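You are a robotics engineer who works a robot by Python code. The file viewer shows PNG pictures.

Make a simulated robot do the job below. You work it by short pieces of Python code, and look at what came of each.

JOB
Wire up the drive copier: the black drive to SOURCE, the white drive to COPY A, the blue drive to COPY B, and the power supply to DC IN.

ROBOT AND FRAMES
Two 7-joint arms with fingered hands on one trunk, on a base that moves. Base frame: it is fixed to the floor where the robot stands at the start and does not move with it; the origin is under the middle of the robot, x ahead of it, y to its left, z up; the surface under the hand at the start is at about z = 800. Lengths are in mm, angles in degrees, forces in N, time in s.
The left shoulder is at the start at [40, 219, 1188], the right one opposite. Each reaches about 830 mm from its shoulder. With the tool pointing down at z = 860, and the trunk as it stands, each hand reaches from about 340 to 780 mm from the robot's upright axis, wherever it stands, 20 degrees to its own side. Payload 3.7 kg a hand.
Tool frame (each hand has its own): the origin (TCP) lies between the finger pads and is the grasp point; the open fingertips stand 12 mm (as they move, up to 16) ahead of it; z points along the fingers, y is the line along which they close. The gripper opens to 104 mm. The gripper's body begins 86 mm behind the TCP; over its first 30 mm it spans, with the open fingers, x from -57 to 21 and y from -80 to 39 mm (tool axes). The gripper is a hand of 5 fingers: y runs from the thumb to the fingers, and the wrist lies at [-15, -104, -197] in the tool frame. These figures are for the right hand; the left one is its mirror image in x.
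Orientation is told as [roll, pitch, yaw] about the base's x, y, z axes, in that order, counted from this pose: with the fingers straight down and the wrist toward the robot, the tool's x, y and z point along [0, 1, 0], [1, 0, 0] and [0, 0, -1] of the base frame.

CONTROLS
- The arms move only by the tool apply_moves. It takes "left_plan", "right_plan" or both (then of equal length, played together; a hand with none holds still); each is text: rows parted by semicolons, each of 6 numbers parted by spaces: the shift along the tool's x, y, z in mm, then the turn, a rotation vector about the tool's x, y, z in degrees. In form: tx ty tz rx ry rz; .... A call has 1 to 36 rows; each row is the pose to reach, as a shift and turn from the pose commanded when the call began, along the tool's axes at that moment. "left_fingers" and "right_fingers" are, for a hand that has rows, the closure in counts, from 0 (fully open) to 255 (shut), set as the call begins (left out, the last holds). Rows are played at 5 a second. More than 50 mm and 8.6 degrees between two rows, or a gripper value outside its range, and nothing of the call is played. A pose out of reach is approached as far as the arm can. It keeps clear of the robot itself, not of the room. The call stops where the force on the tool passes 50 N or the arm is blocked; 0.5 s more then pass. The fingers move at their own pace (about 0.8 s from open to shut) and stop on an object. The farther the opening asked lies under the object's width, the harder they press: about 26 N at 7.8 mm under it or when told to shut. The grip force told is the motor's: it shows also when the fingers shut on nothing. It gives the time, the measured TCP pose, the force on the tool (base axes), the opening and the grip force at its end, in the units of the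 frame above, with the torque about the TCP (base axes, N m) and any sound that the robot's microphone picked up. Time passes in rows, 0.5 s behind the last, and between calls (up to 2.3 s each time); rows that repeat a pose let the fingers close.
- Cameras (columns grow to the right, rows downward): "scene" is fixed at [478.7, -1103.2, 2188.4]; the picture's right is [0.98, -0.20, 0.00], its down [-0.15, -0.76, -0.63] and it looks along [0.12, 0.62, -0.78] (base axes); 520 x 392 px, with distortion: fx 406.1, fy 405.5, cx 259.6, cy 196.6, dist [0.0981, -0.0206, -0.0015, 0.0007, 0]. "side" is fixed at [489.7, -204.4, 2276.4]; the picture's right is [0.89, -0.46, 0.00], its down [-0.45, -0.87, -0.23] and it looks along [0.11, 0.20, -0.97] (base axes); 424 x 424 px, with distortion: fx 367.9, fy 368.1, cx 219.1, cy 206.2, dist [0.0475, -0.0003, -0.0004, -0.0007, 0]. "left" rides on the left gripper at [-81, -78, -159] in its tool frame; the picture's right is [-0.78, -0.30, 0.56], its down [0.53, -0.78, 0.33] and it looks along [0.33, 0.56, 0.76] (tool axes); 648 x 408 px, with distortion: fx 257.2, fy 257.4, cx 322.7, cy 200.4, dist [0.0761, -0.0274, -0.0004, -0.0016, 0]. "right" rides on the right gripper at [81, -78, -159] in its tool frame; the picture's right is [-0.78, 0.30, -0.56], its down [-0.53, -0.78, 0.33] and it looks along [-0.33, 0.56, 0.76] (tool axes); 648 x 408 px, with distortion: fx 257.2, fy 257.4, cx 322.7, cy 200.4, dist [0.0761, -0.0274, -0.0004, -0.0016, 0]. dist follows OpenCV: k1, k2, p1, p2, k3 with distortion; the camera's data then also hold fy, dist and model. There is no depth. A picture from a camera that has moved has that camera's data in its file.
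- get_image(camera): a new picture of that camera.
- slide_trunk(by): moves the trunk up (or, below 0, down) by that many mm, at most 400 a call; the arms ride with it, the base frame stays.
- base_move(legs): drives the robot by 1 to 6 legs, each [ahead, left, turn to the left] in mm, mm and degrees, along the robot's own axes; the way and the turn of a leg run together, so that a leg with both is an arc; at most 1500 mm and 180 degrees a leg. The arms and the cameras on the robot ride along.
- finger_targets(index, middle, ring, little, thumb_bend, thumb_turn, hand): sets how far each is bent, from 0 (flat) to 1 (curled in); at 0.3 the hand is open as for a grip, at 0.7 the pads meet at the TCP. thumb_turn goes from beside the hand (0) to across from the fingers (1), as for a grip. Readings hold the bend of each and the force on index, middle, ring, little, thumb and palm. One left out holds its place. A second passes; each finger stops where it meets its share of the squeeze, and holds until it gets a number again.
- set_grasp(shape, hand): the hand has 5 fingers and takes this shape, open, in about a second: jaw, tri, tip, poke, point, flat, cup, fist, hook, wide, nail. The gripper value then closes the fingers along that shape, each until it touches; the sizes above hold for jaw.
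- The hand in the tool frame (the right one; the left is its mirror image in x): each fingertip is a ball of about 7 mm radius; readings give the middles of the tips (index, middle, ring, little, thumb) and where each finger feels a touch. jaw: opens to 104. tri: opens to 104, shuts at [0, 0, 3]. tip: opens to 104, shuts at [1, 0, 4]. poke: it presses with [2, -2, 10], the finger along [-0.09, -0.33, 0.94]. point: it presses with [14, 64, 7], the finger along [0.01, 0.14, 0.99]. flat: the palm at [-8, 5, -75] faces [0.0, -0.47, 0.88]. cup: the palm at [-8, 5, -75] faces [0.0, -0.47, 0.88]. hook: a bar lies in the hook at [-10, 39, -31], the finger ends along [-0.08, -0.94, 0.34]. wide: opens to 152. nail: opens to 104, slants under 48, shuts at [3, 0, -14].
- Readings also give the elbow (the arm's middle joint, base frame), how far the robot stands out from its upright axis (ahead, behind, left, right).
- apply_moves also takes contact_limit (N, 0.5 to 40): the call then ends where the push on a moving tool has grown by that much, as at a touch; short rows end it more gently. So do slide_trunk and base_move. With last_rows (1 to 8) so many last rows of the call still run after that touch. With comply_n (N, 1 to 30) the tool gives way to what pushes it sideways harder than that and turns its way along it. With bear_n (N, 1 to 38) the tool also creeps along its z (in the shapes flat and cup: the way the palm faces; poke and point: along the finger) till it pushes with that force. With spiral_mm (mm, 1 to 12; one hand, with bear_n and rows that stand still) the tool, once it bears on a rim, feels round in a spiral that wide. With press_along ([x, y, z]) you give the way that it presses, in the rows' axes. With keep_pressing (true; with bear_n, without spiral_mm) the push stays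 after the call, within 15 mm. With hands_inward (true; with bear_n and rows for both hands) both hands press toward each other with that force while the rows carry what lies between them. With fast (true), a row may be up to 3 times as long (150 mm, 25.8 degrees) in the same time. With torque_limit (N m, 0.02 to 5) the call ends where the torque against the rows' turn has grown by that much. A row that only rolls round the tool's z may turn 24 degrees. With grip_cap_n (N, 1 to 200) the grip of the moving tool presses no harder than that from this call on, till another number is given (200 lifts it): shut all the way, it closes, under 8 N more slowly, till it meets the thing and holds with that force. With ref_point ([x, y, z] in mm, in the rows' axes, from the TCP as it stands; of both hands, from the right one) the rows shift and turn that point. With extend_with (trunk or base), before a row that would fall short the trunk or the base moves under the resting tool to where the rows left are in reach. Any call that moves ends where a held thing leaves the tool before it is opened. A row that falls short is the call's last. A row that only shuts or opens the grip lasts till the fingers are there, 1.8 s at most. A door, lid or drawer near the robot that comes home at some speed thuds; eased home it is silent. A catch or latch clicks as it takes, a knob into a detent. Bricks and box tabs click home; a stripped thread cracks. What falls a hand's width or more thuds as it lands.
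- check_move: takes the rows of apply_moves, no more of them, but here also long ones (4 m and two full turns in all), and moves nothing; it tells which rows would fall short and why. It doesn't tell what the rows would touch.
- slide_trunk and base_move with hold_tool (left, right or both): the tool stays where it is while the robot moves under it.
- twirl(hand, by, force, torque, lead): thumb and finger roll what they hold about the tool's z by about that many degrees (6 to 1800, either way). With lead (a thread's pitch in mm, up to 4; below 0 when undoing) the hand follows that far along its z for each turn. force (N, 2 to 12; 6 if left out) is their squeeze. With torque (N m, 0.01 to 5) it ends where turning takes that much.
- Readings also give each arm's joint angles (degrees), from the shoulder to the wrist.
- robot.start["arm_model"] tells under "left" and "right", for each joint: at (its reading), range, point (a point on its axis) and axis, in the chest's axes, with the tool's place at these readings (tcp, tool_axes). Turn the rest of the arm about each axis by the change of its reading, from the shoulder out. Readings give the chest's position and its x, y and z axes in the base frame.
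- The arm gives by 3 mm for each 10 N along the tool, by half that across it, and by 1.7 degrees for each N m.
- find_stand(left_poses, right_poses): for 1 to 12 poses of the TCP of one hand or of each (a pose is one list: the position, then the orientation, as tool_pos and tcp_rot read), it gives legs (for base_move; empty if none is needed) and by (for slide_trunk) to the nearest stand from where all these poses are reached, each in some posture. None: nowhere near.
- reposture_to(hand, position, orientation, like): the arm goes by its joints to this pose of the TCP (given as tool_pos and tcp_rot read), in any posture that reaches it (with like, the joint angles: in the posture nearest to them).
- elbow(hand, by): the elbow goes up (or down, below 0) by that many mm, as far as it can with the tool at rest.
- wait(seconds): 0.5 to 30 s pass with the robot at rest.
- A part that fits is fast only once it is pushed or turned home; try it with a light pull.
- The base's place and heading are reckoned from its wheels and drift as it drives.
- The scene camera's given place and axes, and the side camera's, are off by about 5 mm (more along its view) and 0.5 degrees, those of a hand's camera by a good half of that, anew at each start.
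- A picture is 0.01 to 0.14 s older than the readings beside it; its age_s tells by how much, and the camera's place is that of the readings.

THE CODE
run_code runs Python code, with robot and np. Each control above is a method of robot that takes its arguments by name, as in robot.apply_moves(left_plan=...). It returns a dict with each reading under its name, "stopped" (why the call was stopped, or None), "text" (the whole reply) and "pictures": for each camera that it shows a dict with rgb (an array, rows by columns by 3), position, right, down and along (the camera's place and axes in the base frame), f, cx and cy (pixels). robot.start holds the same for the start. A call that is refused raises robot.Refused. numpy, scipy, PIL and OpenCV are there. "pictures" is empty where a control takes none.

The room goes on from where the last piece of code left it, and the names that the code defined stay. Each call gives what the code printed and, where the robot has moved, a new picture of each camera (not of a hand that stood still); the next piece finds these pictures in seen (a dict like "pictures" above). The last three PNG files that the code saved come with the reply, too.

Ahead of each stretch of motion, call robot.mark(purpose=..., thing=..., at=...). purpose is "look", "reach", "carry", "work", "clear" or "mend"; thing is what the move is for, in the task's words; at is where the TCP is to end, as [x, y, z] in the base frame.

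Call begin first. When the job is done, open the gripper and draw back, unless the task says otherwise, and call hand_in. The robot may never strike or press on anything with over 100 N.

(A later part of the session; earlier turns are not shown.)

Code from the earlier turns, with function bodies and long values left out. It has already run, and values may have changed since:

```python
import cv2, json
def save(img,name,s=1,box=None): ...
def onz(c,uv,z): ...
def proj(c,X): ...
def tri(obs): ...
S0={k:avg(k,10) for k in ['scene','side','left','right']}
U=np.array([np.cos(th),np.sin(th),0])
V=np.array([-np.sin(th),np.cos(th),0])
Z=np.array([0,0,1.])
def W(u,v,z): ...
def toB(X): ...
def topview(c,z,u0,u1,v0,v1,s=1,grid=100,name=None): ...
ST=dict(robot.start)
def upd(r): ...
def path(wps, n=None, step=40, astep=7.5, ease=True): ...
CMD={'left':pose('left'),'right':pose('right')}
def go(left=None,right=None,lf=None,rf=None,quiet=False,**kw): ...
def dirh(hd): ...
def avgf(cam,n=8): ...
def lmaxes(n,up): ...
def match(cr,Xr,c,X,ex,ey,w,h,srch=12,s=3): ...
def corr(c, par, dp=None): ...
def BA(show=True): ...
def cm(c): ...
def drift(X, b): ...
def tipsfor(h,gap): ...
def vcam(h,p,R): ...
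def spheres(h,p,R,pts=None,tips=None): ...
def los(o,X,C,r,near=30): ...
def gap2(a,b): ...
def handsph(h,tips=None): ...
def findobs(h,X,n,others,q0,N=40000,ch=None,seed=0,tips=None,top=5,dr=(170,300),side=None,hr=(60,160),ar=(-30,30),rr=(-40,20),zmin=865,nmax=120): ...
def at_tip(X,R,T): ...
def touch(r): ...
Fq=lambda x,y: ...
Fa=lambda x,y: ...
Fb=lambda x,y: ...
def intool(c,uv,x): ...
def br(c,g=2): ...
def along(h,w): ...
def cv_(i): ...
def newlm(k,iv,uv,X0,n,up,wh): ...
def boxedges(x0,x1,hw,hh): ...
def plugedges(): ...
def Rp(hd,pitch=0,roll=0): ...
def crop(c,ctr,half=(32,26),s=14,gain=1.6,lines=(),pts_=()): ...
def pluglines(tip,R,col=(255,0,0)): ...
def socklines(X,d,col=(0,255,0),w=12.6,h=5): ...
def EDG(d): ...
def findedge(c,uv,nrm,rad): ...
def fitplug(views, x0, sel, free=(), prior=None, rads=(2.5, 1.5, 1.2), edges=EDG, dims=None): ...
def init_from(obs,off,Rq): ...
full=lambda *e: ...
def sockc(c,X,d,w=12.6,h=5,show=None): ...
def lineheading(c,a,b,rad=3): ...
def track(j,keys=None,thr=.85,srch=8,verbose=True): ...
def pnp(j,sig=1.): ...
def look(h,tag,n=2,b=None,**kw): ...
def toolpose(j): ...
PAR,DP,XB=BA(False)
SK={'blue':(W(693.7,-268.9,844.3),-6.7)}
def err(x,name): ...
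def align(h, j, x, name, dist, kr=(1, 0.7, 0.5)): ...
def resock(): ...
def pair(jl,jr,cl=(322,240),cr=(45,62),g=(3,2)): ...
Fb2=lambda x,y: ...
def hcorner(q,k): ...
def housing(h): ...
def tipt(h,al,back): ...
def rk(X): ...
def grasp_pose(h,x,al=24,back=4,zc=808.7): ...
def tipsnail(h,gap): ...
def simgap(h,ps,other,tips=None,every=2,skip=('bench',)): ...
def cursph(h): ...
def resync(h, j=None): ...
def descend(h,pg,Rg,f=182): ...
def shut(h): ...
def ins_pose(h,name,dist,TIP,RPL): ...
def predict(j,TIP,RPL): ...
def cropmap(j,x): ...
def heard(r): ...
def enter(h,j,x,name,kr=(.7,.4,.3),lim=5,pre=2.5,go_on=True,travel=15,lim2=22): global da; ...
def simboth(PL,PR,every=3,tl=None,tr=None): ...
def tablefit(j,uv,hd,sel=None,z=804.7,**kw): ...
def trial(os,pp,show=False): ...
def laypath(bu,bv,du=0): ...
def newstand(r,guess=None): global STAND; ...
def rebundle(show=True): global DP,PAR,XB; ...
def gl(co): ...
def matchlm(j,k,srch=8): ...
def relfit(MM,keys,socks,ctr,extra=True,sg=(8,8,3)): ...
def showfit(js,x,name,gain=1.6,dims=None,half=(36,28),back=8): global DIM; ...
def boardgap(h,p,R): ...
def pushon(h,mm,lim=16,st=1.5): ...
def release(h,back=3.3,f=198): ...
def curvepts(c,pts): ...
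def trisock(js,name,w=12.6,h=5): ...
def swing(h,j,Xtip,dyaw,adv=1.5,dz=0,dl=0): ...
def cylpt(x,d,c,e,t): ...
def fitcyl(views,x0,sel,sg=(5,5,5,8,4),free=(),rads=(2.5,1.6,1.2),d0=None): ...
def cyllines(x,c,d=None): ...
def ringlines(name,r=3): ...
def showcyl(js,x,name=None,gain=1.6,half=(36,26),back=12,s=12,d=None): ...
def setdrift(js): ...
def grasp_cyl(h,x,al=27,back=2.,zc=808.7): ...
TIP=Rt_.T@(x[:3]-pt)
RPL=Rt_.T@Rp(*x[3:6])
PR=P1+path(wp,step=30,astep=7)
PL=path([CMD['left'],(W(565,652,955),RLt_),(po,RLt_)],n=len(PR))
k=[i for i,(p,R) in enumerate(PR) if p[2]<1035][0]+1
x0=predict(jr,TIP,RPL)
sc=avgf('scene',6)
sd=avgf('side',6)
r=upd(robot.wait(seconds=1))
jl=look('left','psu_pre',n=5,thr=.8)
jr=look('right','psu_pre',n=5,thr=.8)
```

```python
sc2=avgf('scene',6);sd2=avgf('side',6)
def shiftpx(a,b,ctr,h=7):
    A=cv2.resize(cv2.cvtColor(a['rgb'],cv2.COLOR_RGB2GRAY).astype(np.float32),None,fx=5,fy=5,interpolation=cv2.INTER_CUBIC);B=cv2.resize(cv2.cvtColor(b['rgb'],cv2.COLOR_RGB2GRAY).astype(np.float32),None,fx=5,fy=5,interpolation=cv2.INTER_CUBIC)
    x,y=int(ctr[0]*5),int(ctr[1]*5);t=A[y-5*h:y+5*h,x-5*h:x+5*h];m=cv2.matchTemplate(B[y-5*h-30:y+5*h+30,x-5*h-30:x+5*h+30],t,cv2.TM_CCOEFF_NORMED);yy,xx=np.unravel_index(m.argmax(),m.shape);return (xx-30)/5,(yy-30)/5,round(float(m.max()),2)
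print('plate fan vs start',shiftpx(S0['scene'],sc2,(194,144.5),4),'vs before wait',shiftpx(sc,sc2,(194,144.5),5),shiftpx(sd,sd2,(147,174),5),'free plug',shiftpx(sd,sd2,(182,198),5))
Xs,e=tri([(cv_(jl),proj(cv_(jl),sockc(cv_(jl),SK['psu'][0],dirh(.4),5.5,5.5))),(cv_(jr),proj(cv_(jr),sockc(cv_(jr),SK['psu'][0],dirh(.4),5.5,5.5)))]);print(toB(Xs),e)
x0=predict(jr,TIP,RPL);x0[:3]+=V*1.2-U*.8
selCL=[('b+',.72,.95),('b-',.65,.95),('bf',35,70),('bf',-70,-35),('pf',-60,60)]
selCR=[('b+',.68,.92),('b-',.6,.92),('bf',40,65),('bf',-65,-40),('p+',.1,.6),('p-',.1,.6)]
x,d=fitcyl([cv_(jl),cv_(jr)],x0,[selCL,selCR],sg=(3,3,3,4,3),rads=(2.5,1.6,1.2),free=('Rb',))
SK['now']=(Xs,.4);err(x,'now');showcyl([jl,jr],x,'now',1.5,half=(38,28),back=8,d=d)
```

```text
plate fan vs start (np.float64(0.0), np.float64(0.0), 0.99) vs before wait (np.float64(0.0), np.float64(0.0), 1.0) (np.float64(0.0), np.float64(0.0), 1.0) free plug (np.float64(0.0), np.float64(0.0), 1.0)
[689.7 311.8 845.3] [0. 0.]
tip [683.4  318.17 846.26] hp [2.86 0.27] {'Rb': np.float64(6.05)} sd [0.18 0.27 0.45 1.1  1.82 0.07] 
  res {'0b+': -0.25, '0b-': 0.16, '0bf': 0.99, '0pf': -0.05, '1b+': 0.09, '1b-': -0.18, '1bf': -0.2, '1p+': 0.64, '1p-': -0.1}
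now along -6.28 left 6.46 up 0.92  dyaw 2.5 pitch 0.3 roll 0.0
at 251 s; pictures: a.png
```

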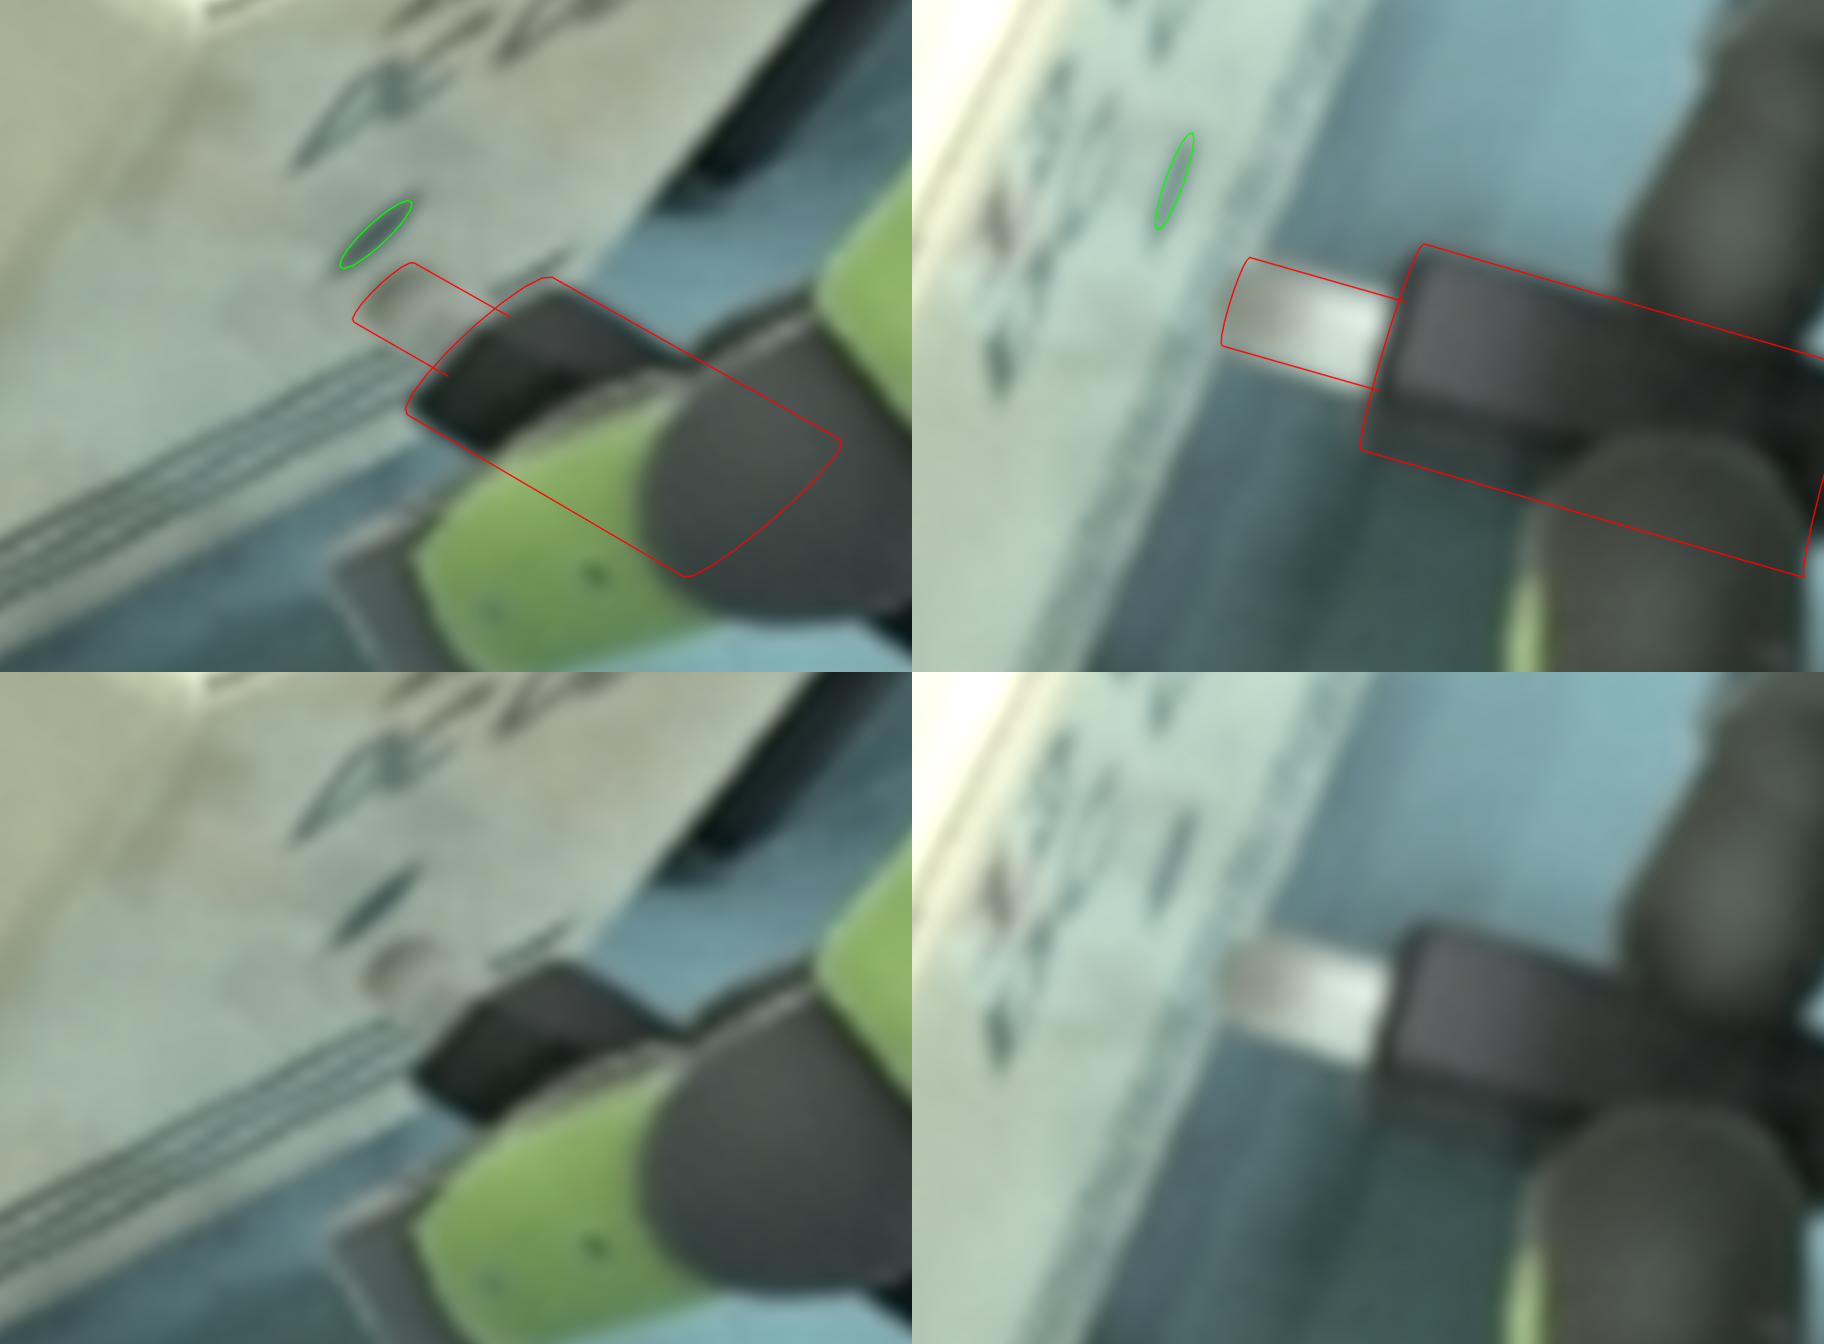

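```python
pa,Ra,da=align('right',jr,x,'now',2.0,(.7,0,0))
robot.mark(purpose='carry',thing='black power lead, first plug to the power supply',at=pa.round().tolist())
r=go(right=path([CMD['right'],(pa,Ra)],n=3,ease=False),contact_limit=6)
pt,Rt_=toolpose(jr);TIP=Rt_.T@(x[:3]-pt);RPL=Rt_.T@Rp(*x[3:6])
jl0,jr0=jl,jr
for k_,uv,wh in(('ptop',(233,268),(20,20)),): pass
jl=look('left','psu_2',n=6,thr=.8);DP[jl]=DP[jl0].copy();jr=look('right','psu_2',n=6,thr=.8)
x0=predict(jr,TIP,RPL);err(x0,'now')
x,d=fitcyl([cv_(jl),cv_(jr)],x0,[selCL[:-1],selCR],sg=(2,2,2,4,2),rads=(2.2,1.6,1.2))
err(x,'now');showcyl([jl,jr],x,'now',1.5,half=(38,28),back=8,d=d)
```

```text
t 251.9 stopped: None
  right uvz [657.8 303.3 832.4] {'tcp_rot': [27.4, 0.0, -81.2], 'contact_force': [-2.2, -0.3, -0.2], 'torque': [0.0, 0.0, 0.0], 'finger_gap': 3.1, 'finger_force': 15.1, 'finger forces': [23.7, 0.0, 0.0, 0.0, 23.6, 0.1], 'joint angles': [61.8, 9.6, -79.9, 67.3, 22.0, -103.8, 154.8]}
   ["right joints allow a turn about the tool's z of: [70.0, -360.0]"]
93 psu_2 left ['plabel 0.98']
  pnp 93 [-0.07 -0.28  0.35 -0.05 -0.02 -0.02] {'plabel': 0.01}
94 psu_2 right ['ofan 0.96', 'plabel 0.76-']
  pnp 94 [-3.33 -0.02 -0.04  0.    0.04 -0.05] {'ofan': 0.04}
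now along -3.86 left -0.95 up -1.37  dyaw 1.1 pitch 0.3 roll 0.2
tip [686.21 311.16 844.85] hp [1.89 1.15] {} sd [0.33 0.38 0.52 1.47 2.01] 
  res {'0b+': -0.23, '0b-': 0.09, '0bf': -0.99, '1b+': 0.18, '1b-': -0.19, '1bf': 0.29, '1p+': 0.54, '1p-': -0.21}
now along -3.52 left -0.57 up -0.48  dyaw 1.5 pitch 1.2 roll 0.0
at 252 s; pictures: scene, right, side, a.png
```

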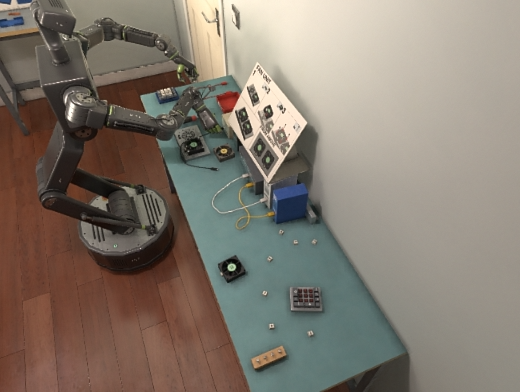

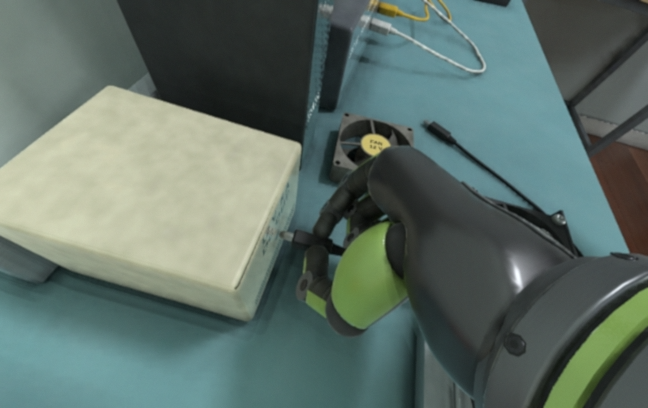

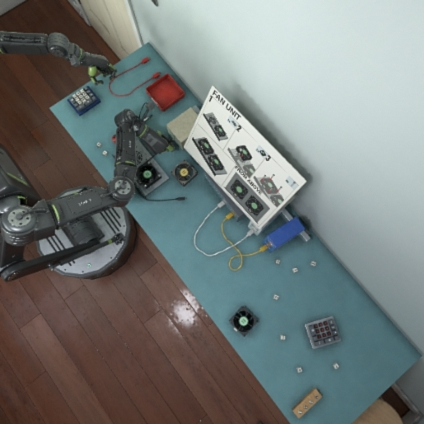

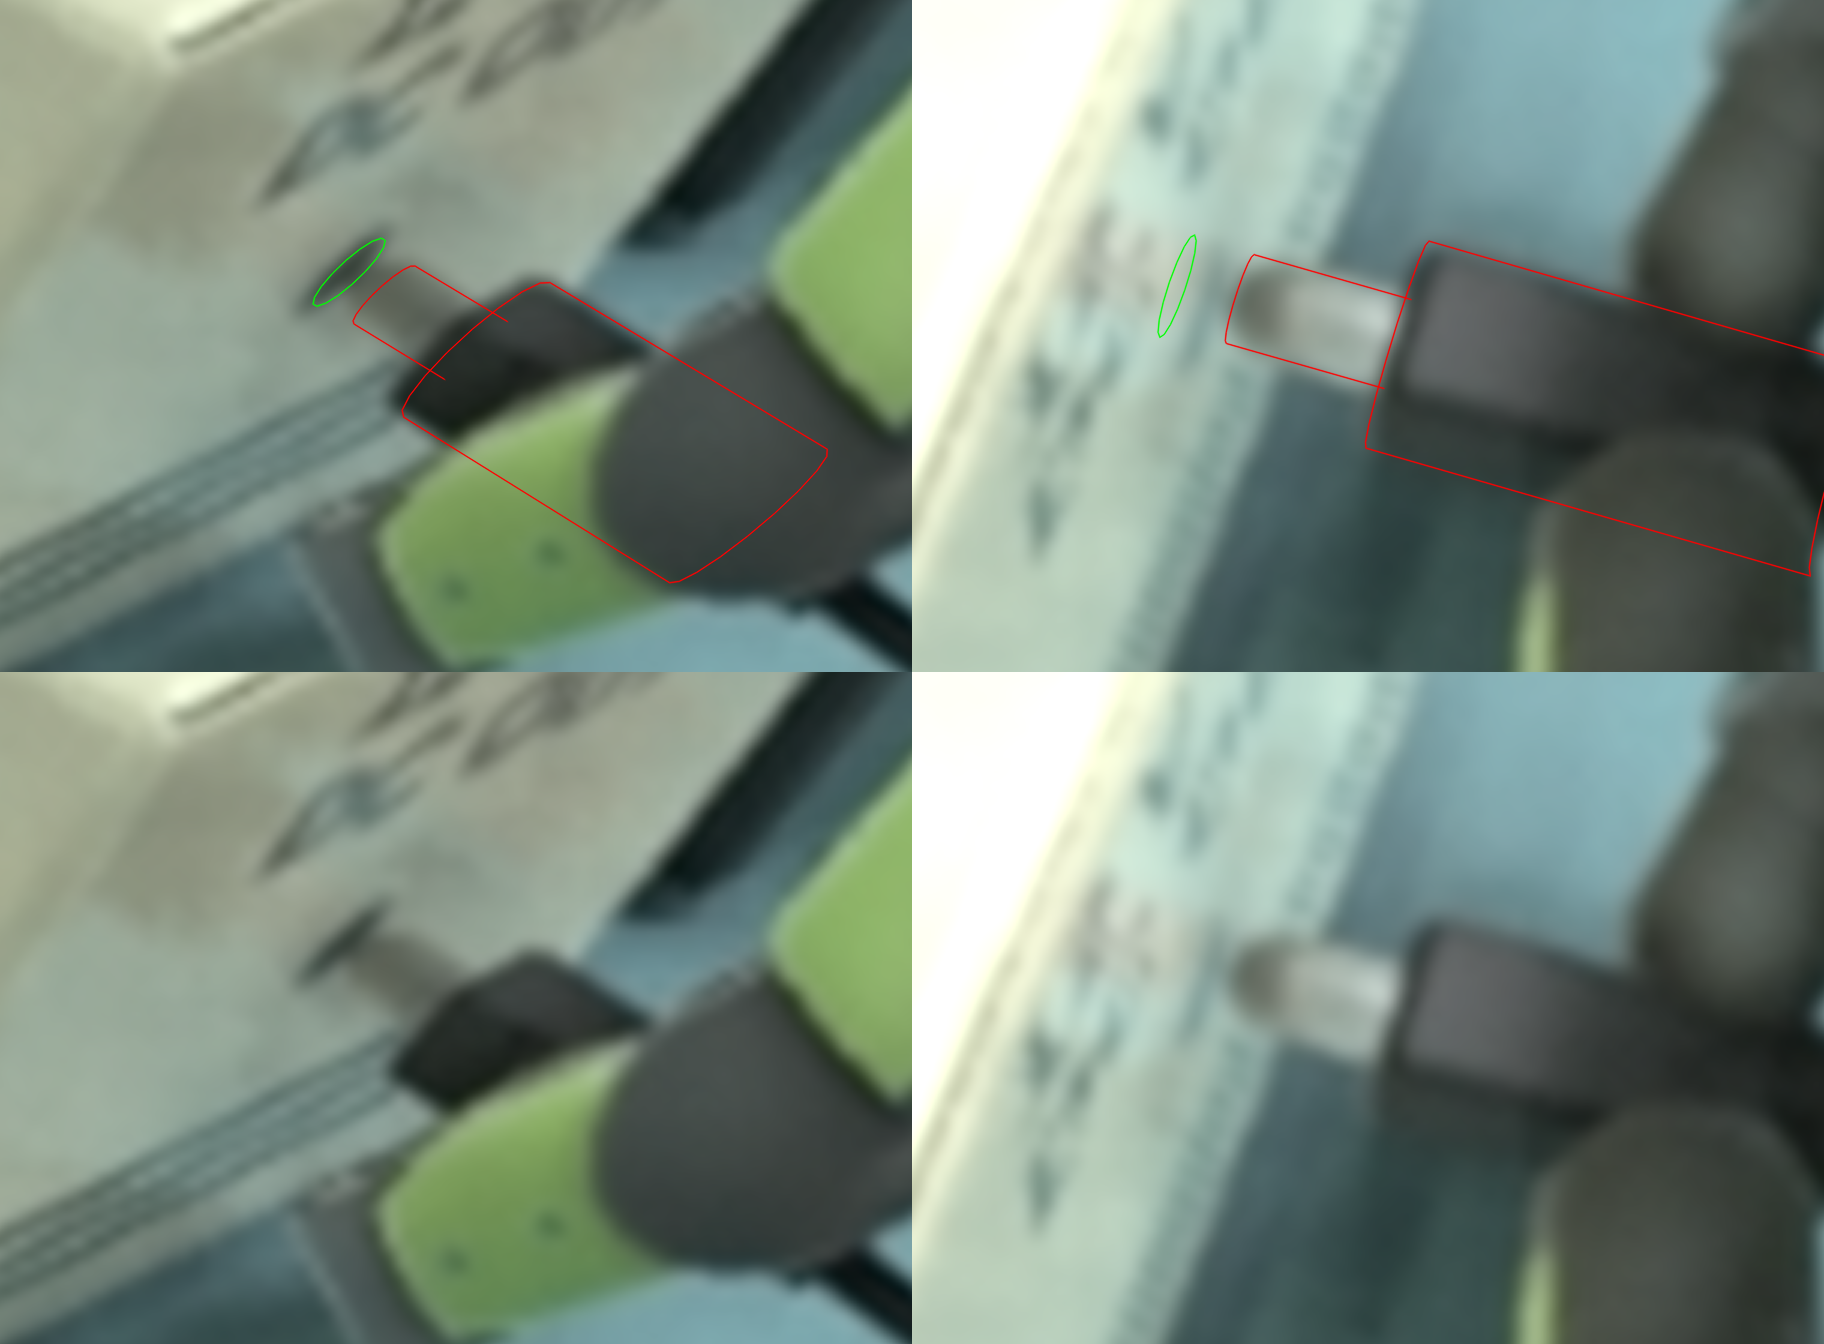

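```python
for k_,uv in(('pc1',(229,268)),('pc2',(296,138)),('pc3',(118,80))): newlm(k_,jr0,uv,W(700,300,885.4),Z,U,(20,20));print(toB(XB[k_]))
track(jr,keys=['pc1','pc2','pc3'],srch=8,thr=.85);pnp(jr,sig=1.5)
x0=predict(jr,TIP,RPL);err(x0,'now')
x,d=fitcyl([cv_(jl),cv_(jr)],x0,[selCL[:-1],selCR],sg=(2,2,2,4,2),rads=(2.2,1.6,1.2))
err(x,'now');showcyl([jl,jr],x,'now',1.5,half=(38,28),back=8,d=d)
```

```text
[692.6 360.2 885.4]
[693.2 266.2 885.4]
[816.6 267.4 885.4]
94 psu_2 right ['pc1 0.99', 'pc2 0.99', 'pc3 1.00']
  pnp 94 [-1.42  1.16  1.55  0.09  0.11 -0.53] {'ofan': 0.11, 'pc1': 0.03, 'pc2': 0.12, 'pc3': 0.02}
now along -2.51 left -0.10 up 0.07  dyaw 0.7 pitch 0.3 roll 0.3
tip [687.38 311.46 845.03] hp [1.49 0.86] {} sd [0.18 0.31 0.47 1.22 1.79] 
  res {'0b+': -0.3, '0b-': 0.08, '0bf': 0.24, '1b+': 0.72, '1b-': -0.16, '1bf': -0.17, '1p+': 0.57, '1p-': -0.18}
now along -2.35 left -0.27 up -0.30  dyaw 1.1 pitch 0.9 roll 0.0
at 252 s; pictures: a.png
```

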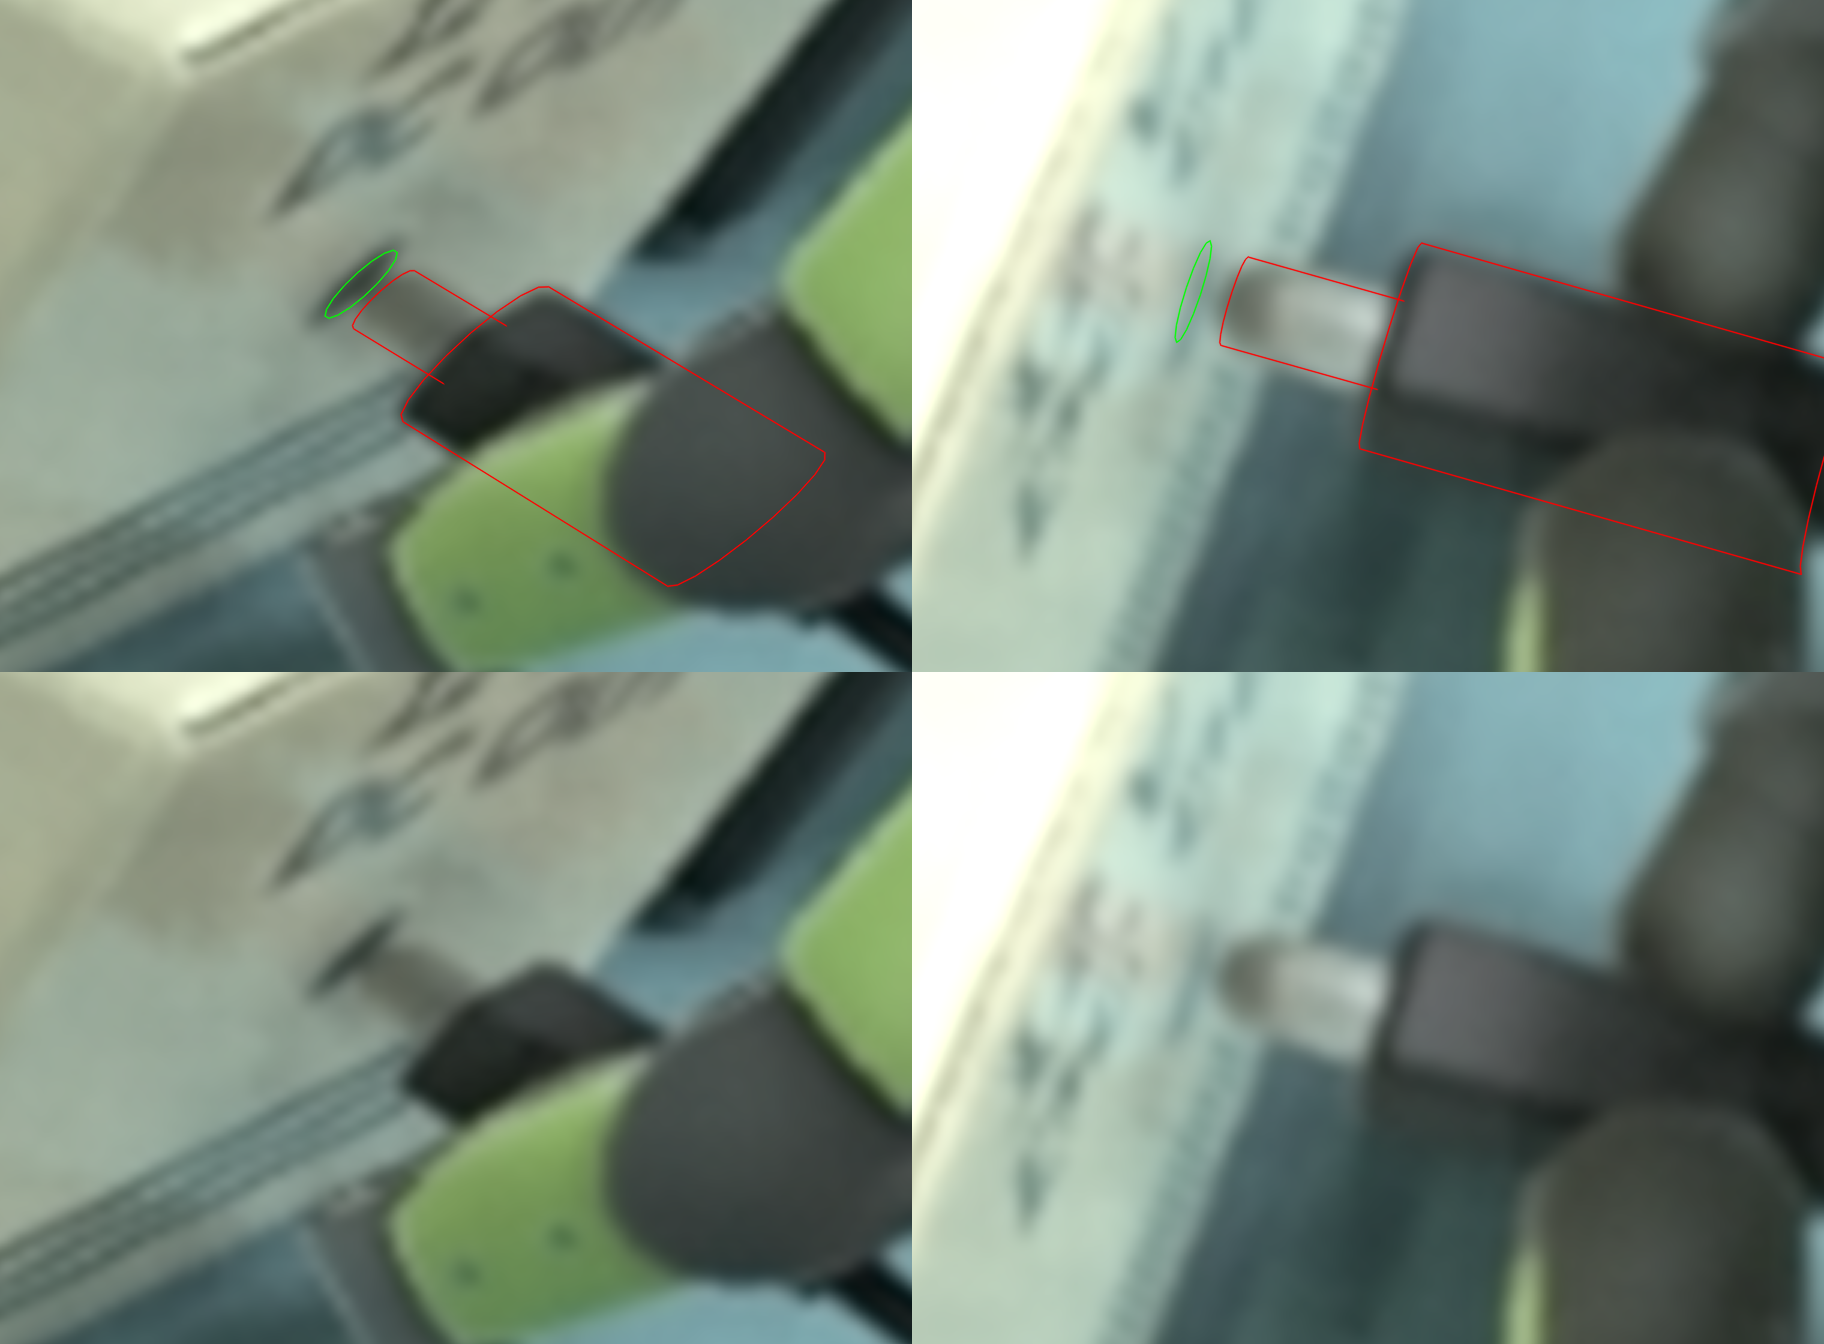

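```python
pa,Ra,da=align('right',jr,x,'now',1.0,(.5,0,0))
robot.mark(purpose='work',thing='black power lead plug into the power supply',at=(pa+da*11).round().tolist())
r=go(right=[(pa+da*s,Ra) for s in np.arange(0,10.6,1.5)],contact_limit=11);F=np.array(r['right_contact_force']);print(F@da,F@np.cross(Z,da),heard(r),touch(r))
jl=look('left','psu_in',n=2,thr=.8);DP[jl]=DP[jl0].copy();jr=look('right','psu_in',n=2,keys=['ofan'])
pair(jl,jr,cl=(585,60),cr=(298,236),g=(1.6,1.5))
```

```text
t 254.2 stopped: stopped in row 8 (right hand): the force on the tool changed by as much as was asked; the commanded pose now lies on the row's line, as far along as the tool got
  right uvz [662.7 304.8 831.6] {'tcp_rot': [27.4, -0.1, -81.5], 'contact_force': [-4.1, -1.0, 0.0], 'torque': [0.03, -0.08, 0.0], 'finger_gap': 3.3, 'finger_force': 26.0, 'finger forces': [23.3, 0.0, 0.0, 0.1, 23.4, 0.1], 'joint angles': [62.0, 8.2, -79.4, 64.4, 21.7, -103.0, 154.1]}
   ["right joints allow a turn about the tool's z of: [60.0, -360.0]", "stopped in row 8 (right hand): the force on the tool changed by as much as was asked; the commanded pose now lies on the row's line, as far along as the tool got"]
-4.2178972613497585 -0.13863716486215327 [] ['right_touch: [[2.5, 3.0, -10.8], -, -, -, [0.6, -7.2, -11.4]]']
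95 psu_in left ['plabel 0.94']
  pnp 95 [ 0.09 -0.15  0.31 -0.04 -0.03 -0.  ] {'plabel': 0.01}
96 psu_in right ['ofan 0.96']
  pnp 96 [-2.28  0.32 -0.43  0.05  0.05 -0.06] {'ofan': 0.05}
at 254 s; pictures: scene, right, side, a.png
```

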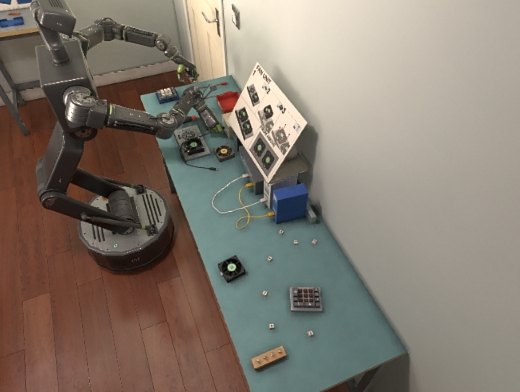

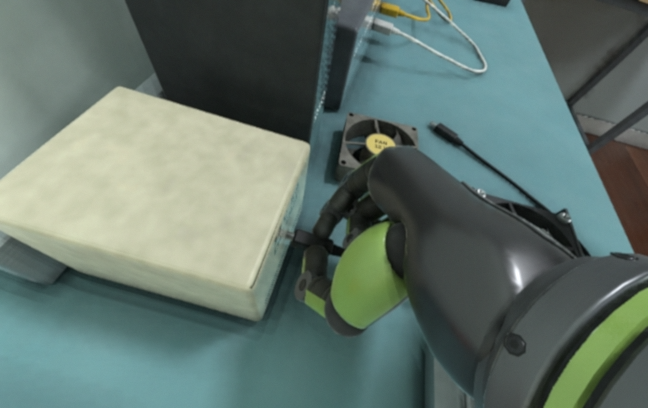

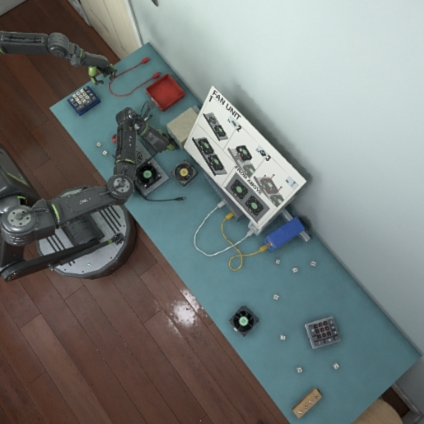

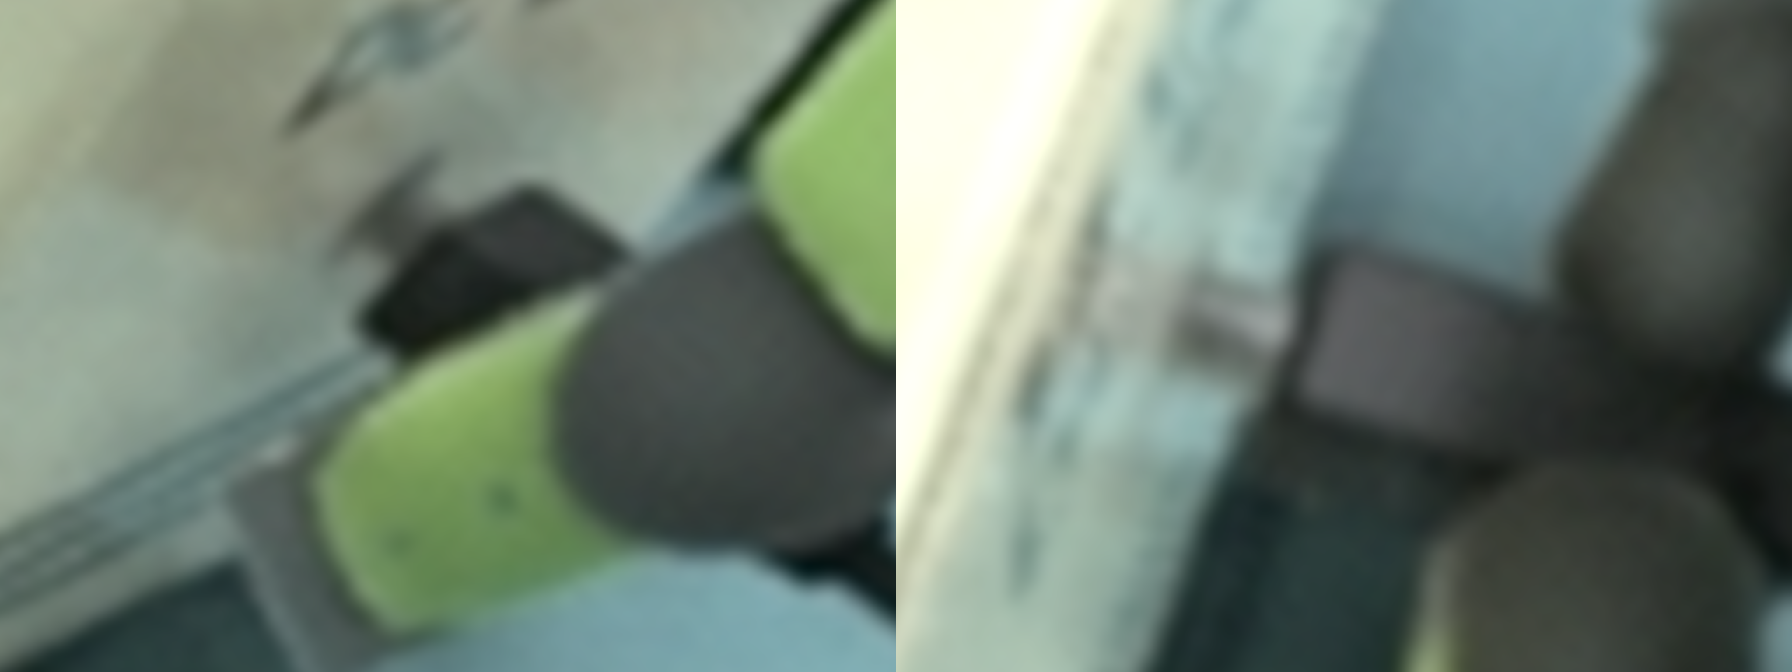

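```python
robot.mark(purpose='work',thing='black power lead plug into the power supply',at=(CMD['right'][0]+da*7).round().tolist())
r=pushon('right',10.5,lim=22)
jl=look('left','psu_in',n=2,thr=.99);DP[jl]=DP[jl0].copy();jr=look('right','psu_in',n=2,keys=['ofan'])
pair(jl,jr,cl=(585,60),cr=(298,236),g=(1.6,1.5))
```

```text
[669.7 305.4 832.1] F along -14.3 left -0.2 up 1.4 [0.02, -0.17, 0.09] [24.4, 0.0, 0.1, 0.0, 25.6, 0.0] [] None ['right_touch: [[2.3, 3.0, -10.8], -, -, -, [0.9, -7.4, -12.2]]']
97 psu_in left []
98 psu_in right ['ofan 0.88']
  pnp 98 [-3.8   0.79 -1.08  0.11  0.04 -0.05] {'ofan': 0.06}
at 256 s; pictures: scene, right, side, a.png
```

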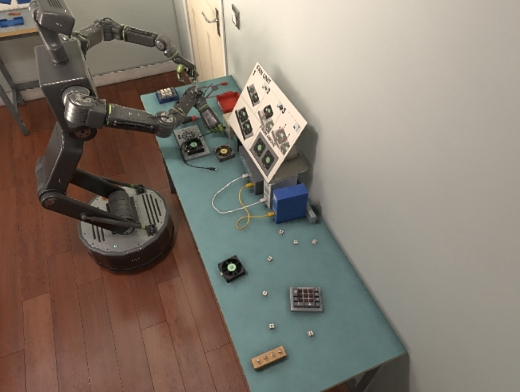

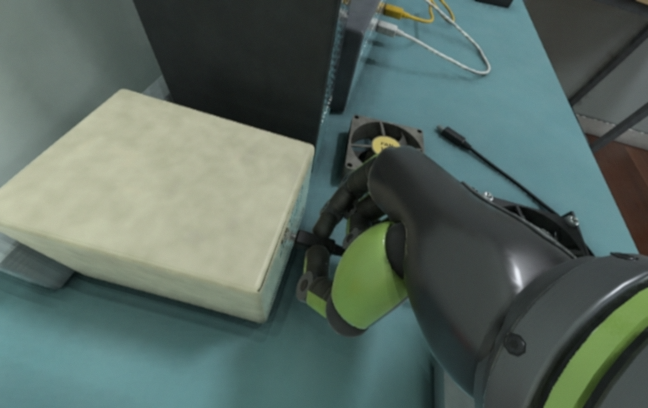

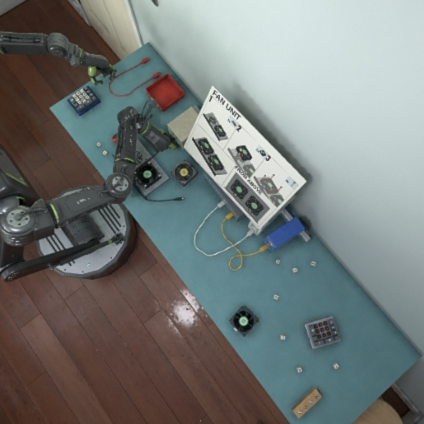

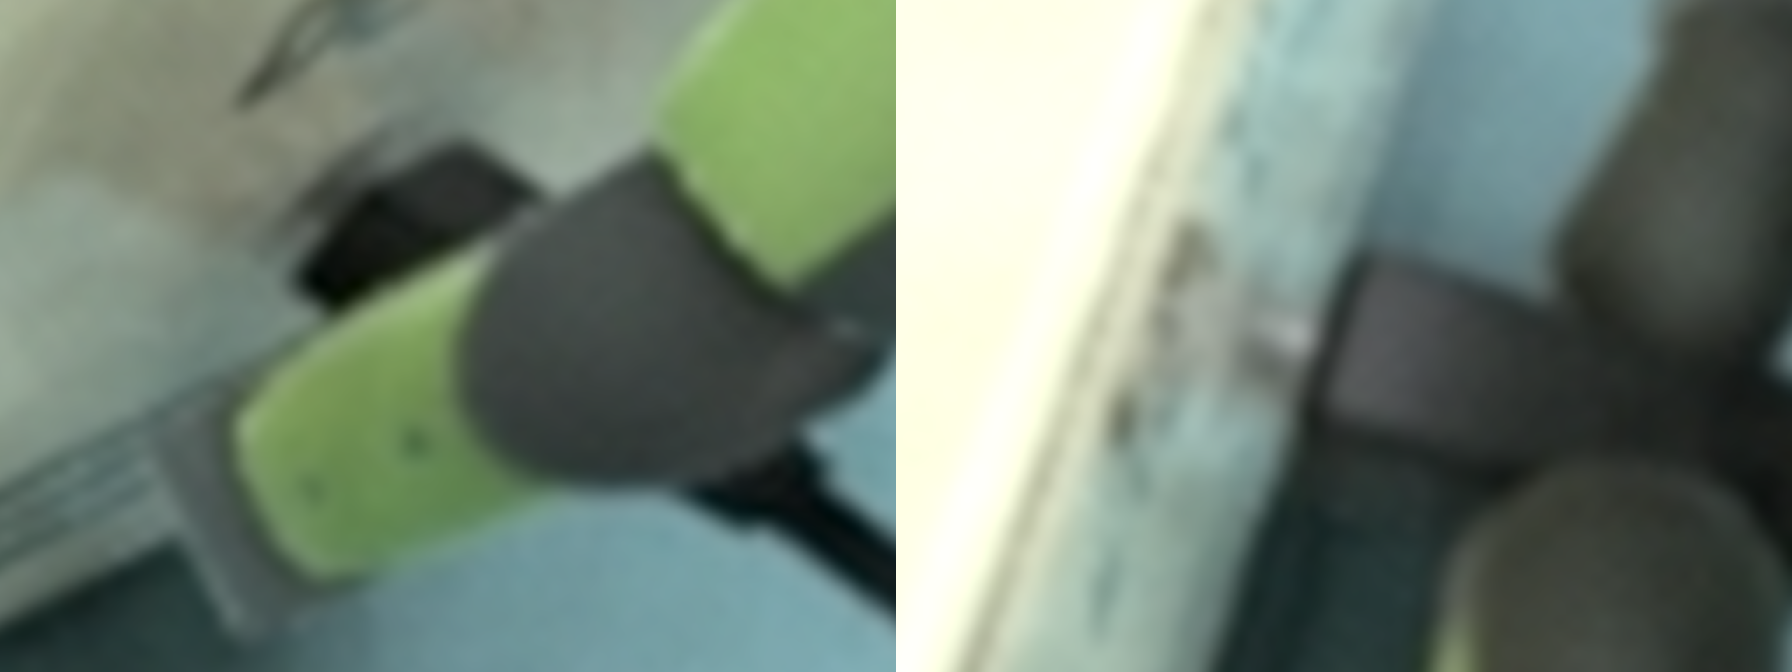

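```python
robot.mark(purpose='work',thing='black power lead plug into the power supply',at=(CMD['right'][0]+da*18).round().tolist())
r=pushon('right',22,lim=9,st=2)
jl=look('left','psu_in',n=2,thr=.99);DP[jl]=DP[jl0].copy();jr=look('right','psu_in',n=2,keys=['ofan'])
pair(jl,jr,cl=(570,52),cr=(298,236),g=(1.6,1.5))
```

```text
[682.5 305.  835.6] F along -7.6 left 0.9 up 3.9 [0.05, -0.07, -0.06] [24.2, 0.0, 0.0, 0.0, 26.1, 0.0] ['heard: snap'] stopped in row 10 (right hand): the force on the tool changed by as much as was asked; the commanded pose now lies on the row's line, as far along as the tool got ['right_touch: [[1.2, 3.7, -9.0], -, -, -, [-4.2, -7.0, -12.1]]']
99 psu_in left []
100 psu_in right ['ofan 0.71-']
at 258 s; pictures: scene, right, side, a.png
```

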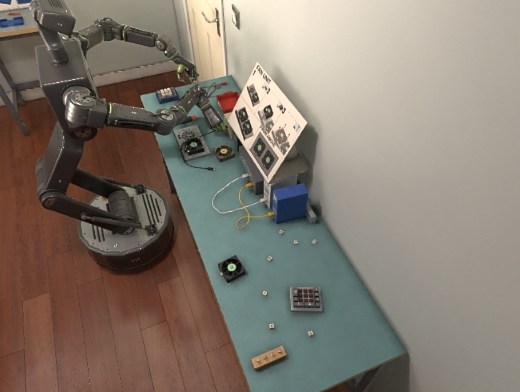

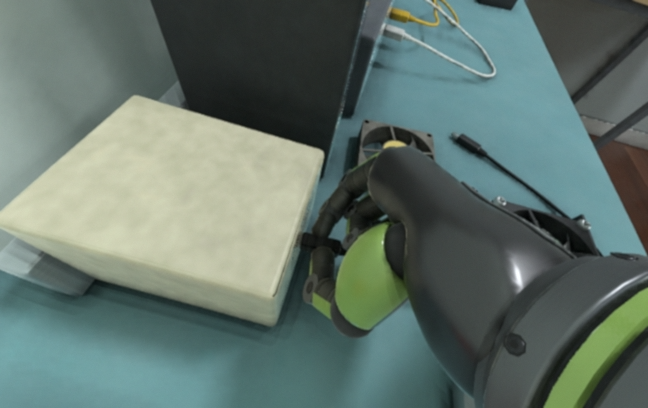

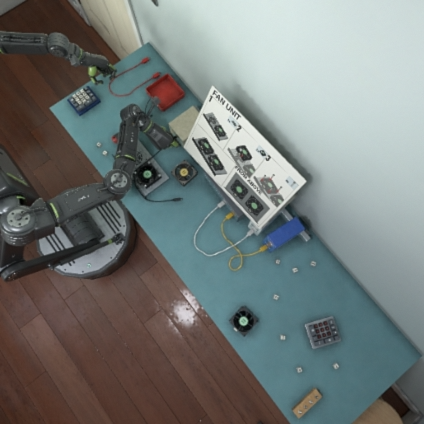

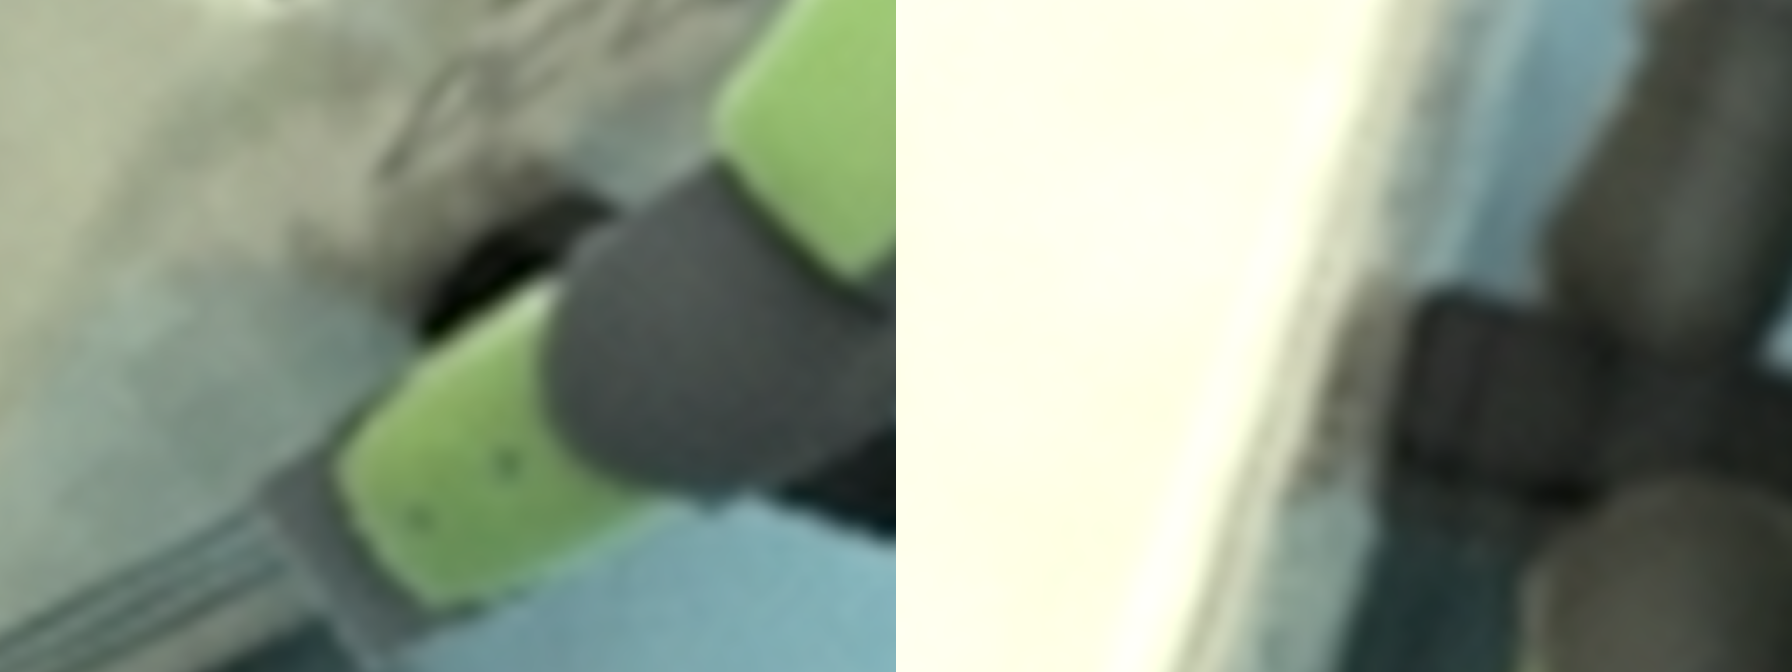

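```python
sd=avgf('side',6);im=topview(sd,806,400,700,-20,340,s=3,grid=50,name='a.png')
c=cv_(98);DP[100]=np.array([-2.5,.8,0,.08,.06,-.2]);c=cv_(100)
X=onz(c,(465,143),806);print(toB(X),toB(onz(c,(452,136),806)))
for uv in((417,131),(356,118)): print('old fan corner',toB(onz(cv_(96),uv,826)))
save(crop(c,(480,155),s=12,half=(50,36),gain=1.6)[0],'d.png')
```

```text
[542.5 107.1 806. ] [558.4 100.5 806. ]
old fan corner [595.1 141.1 826. ]
old fan corner [663.2 148.3 826. ]
at 258 s; pictures: a.png, d.png
```

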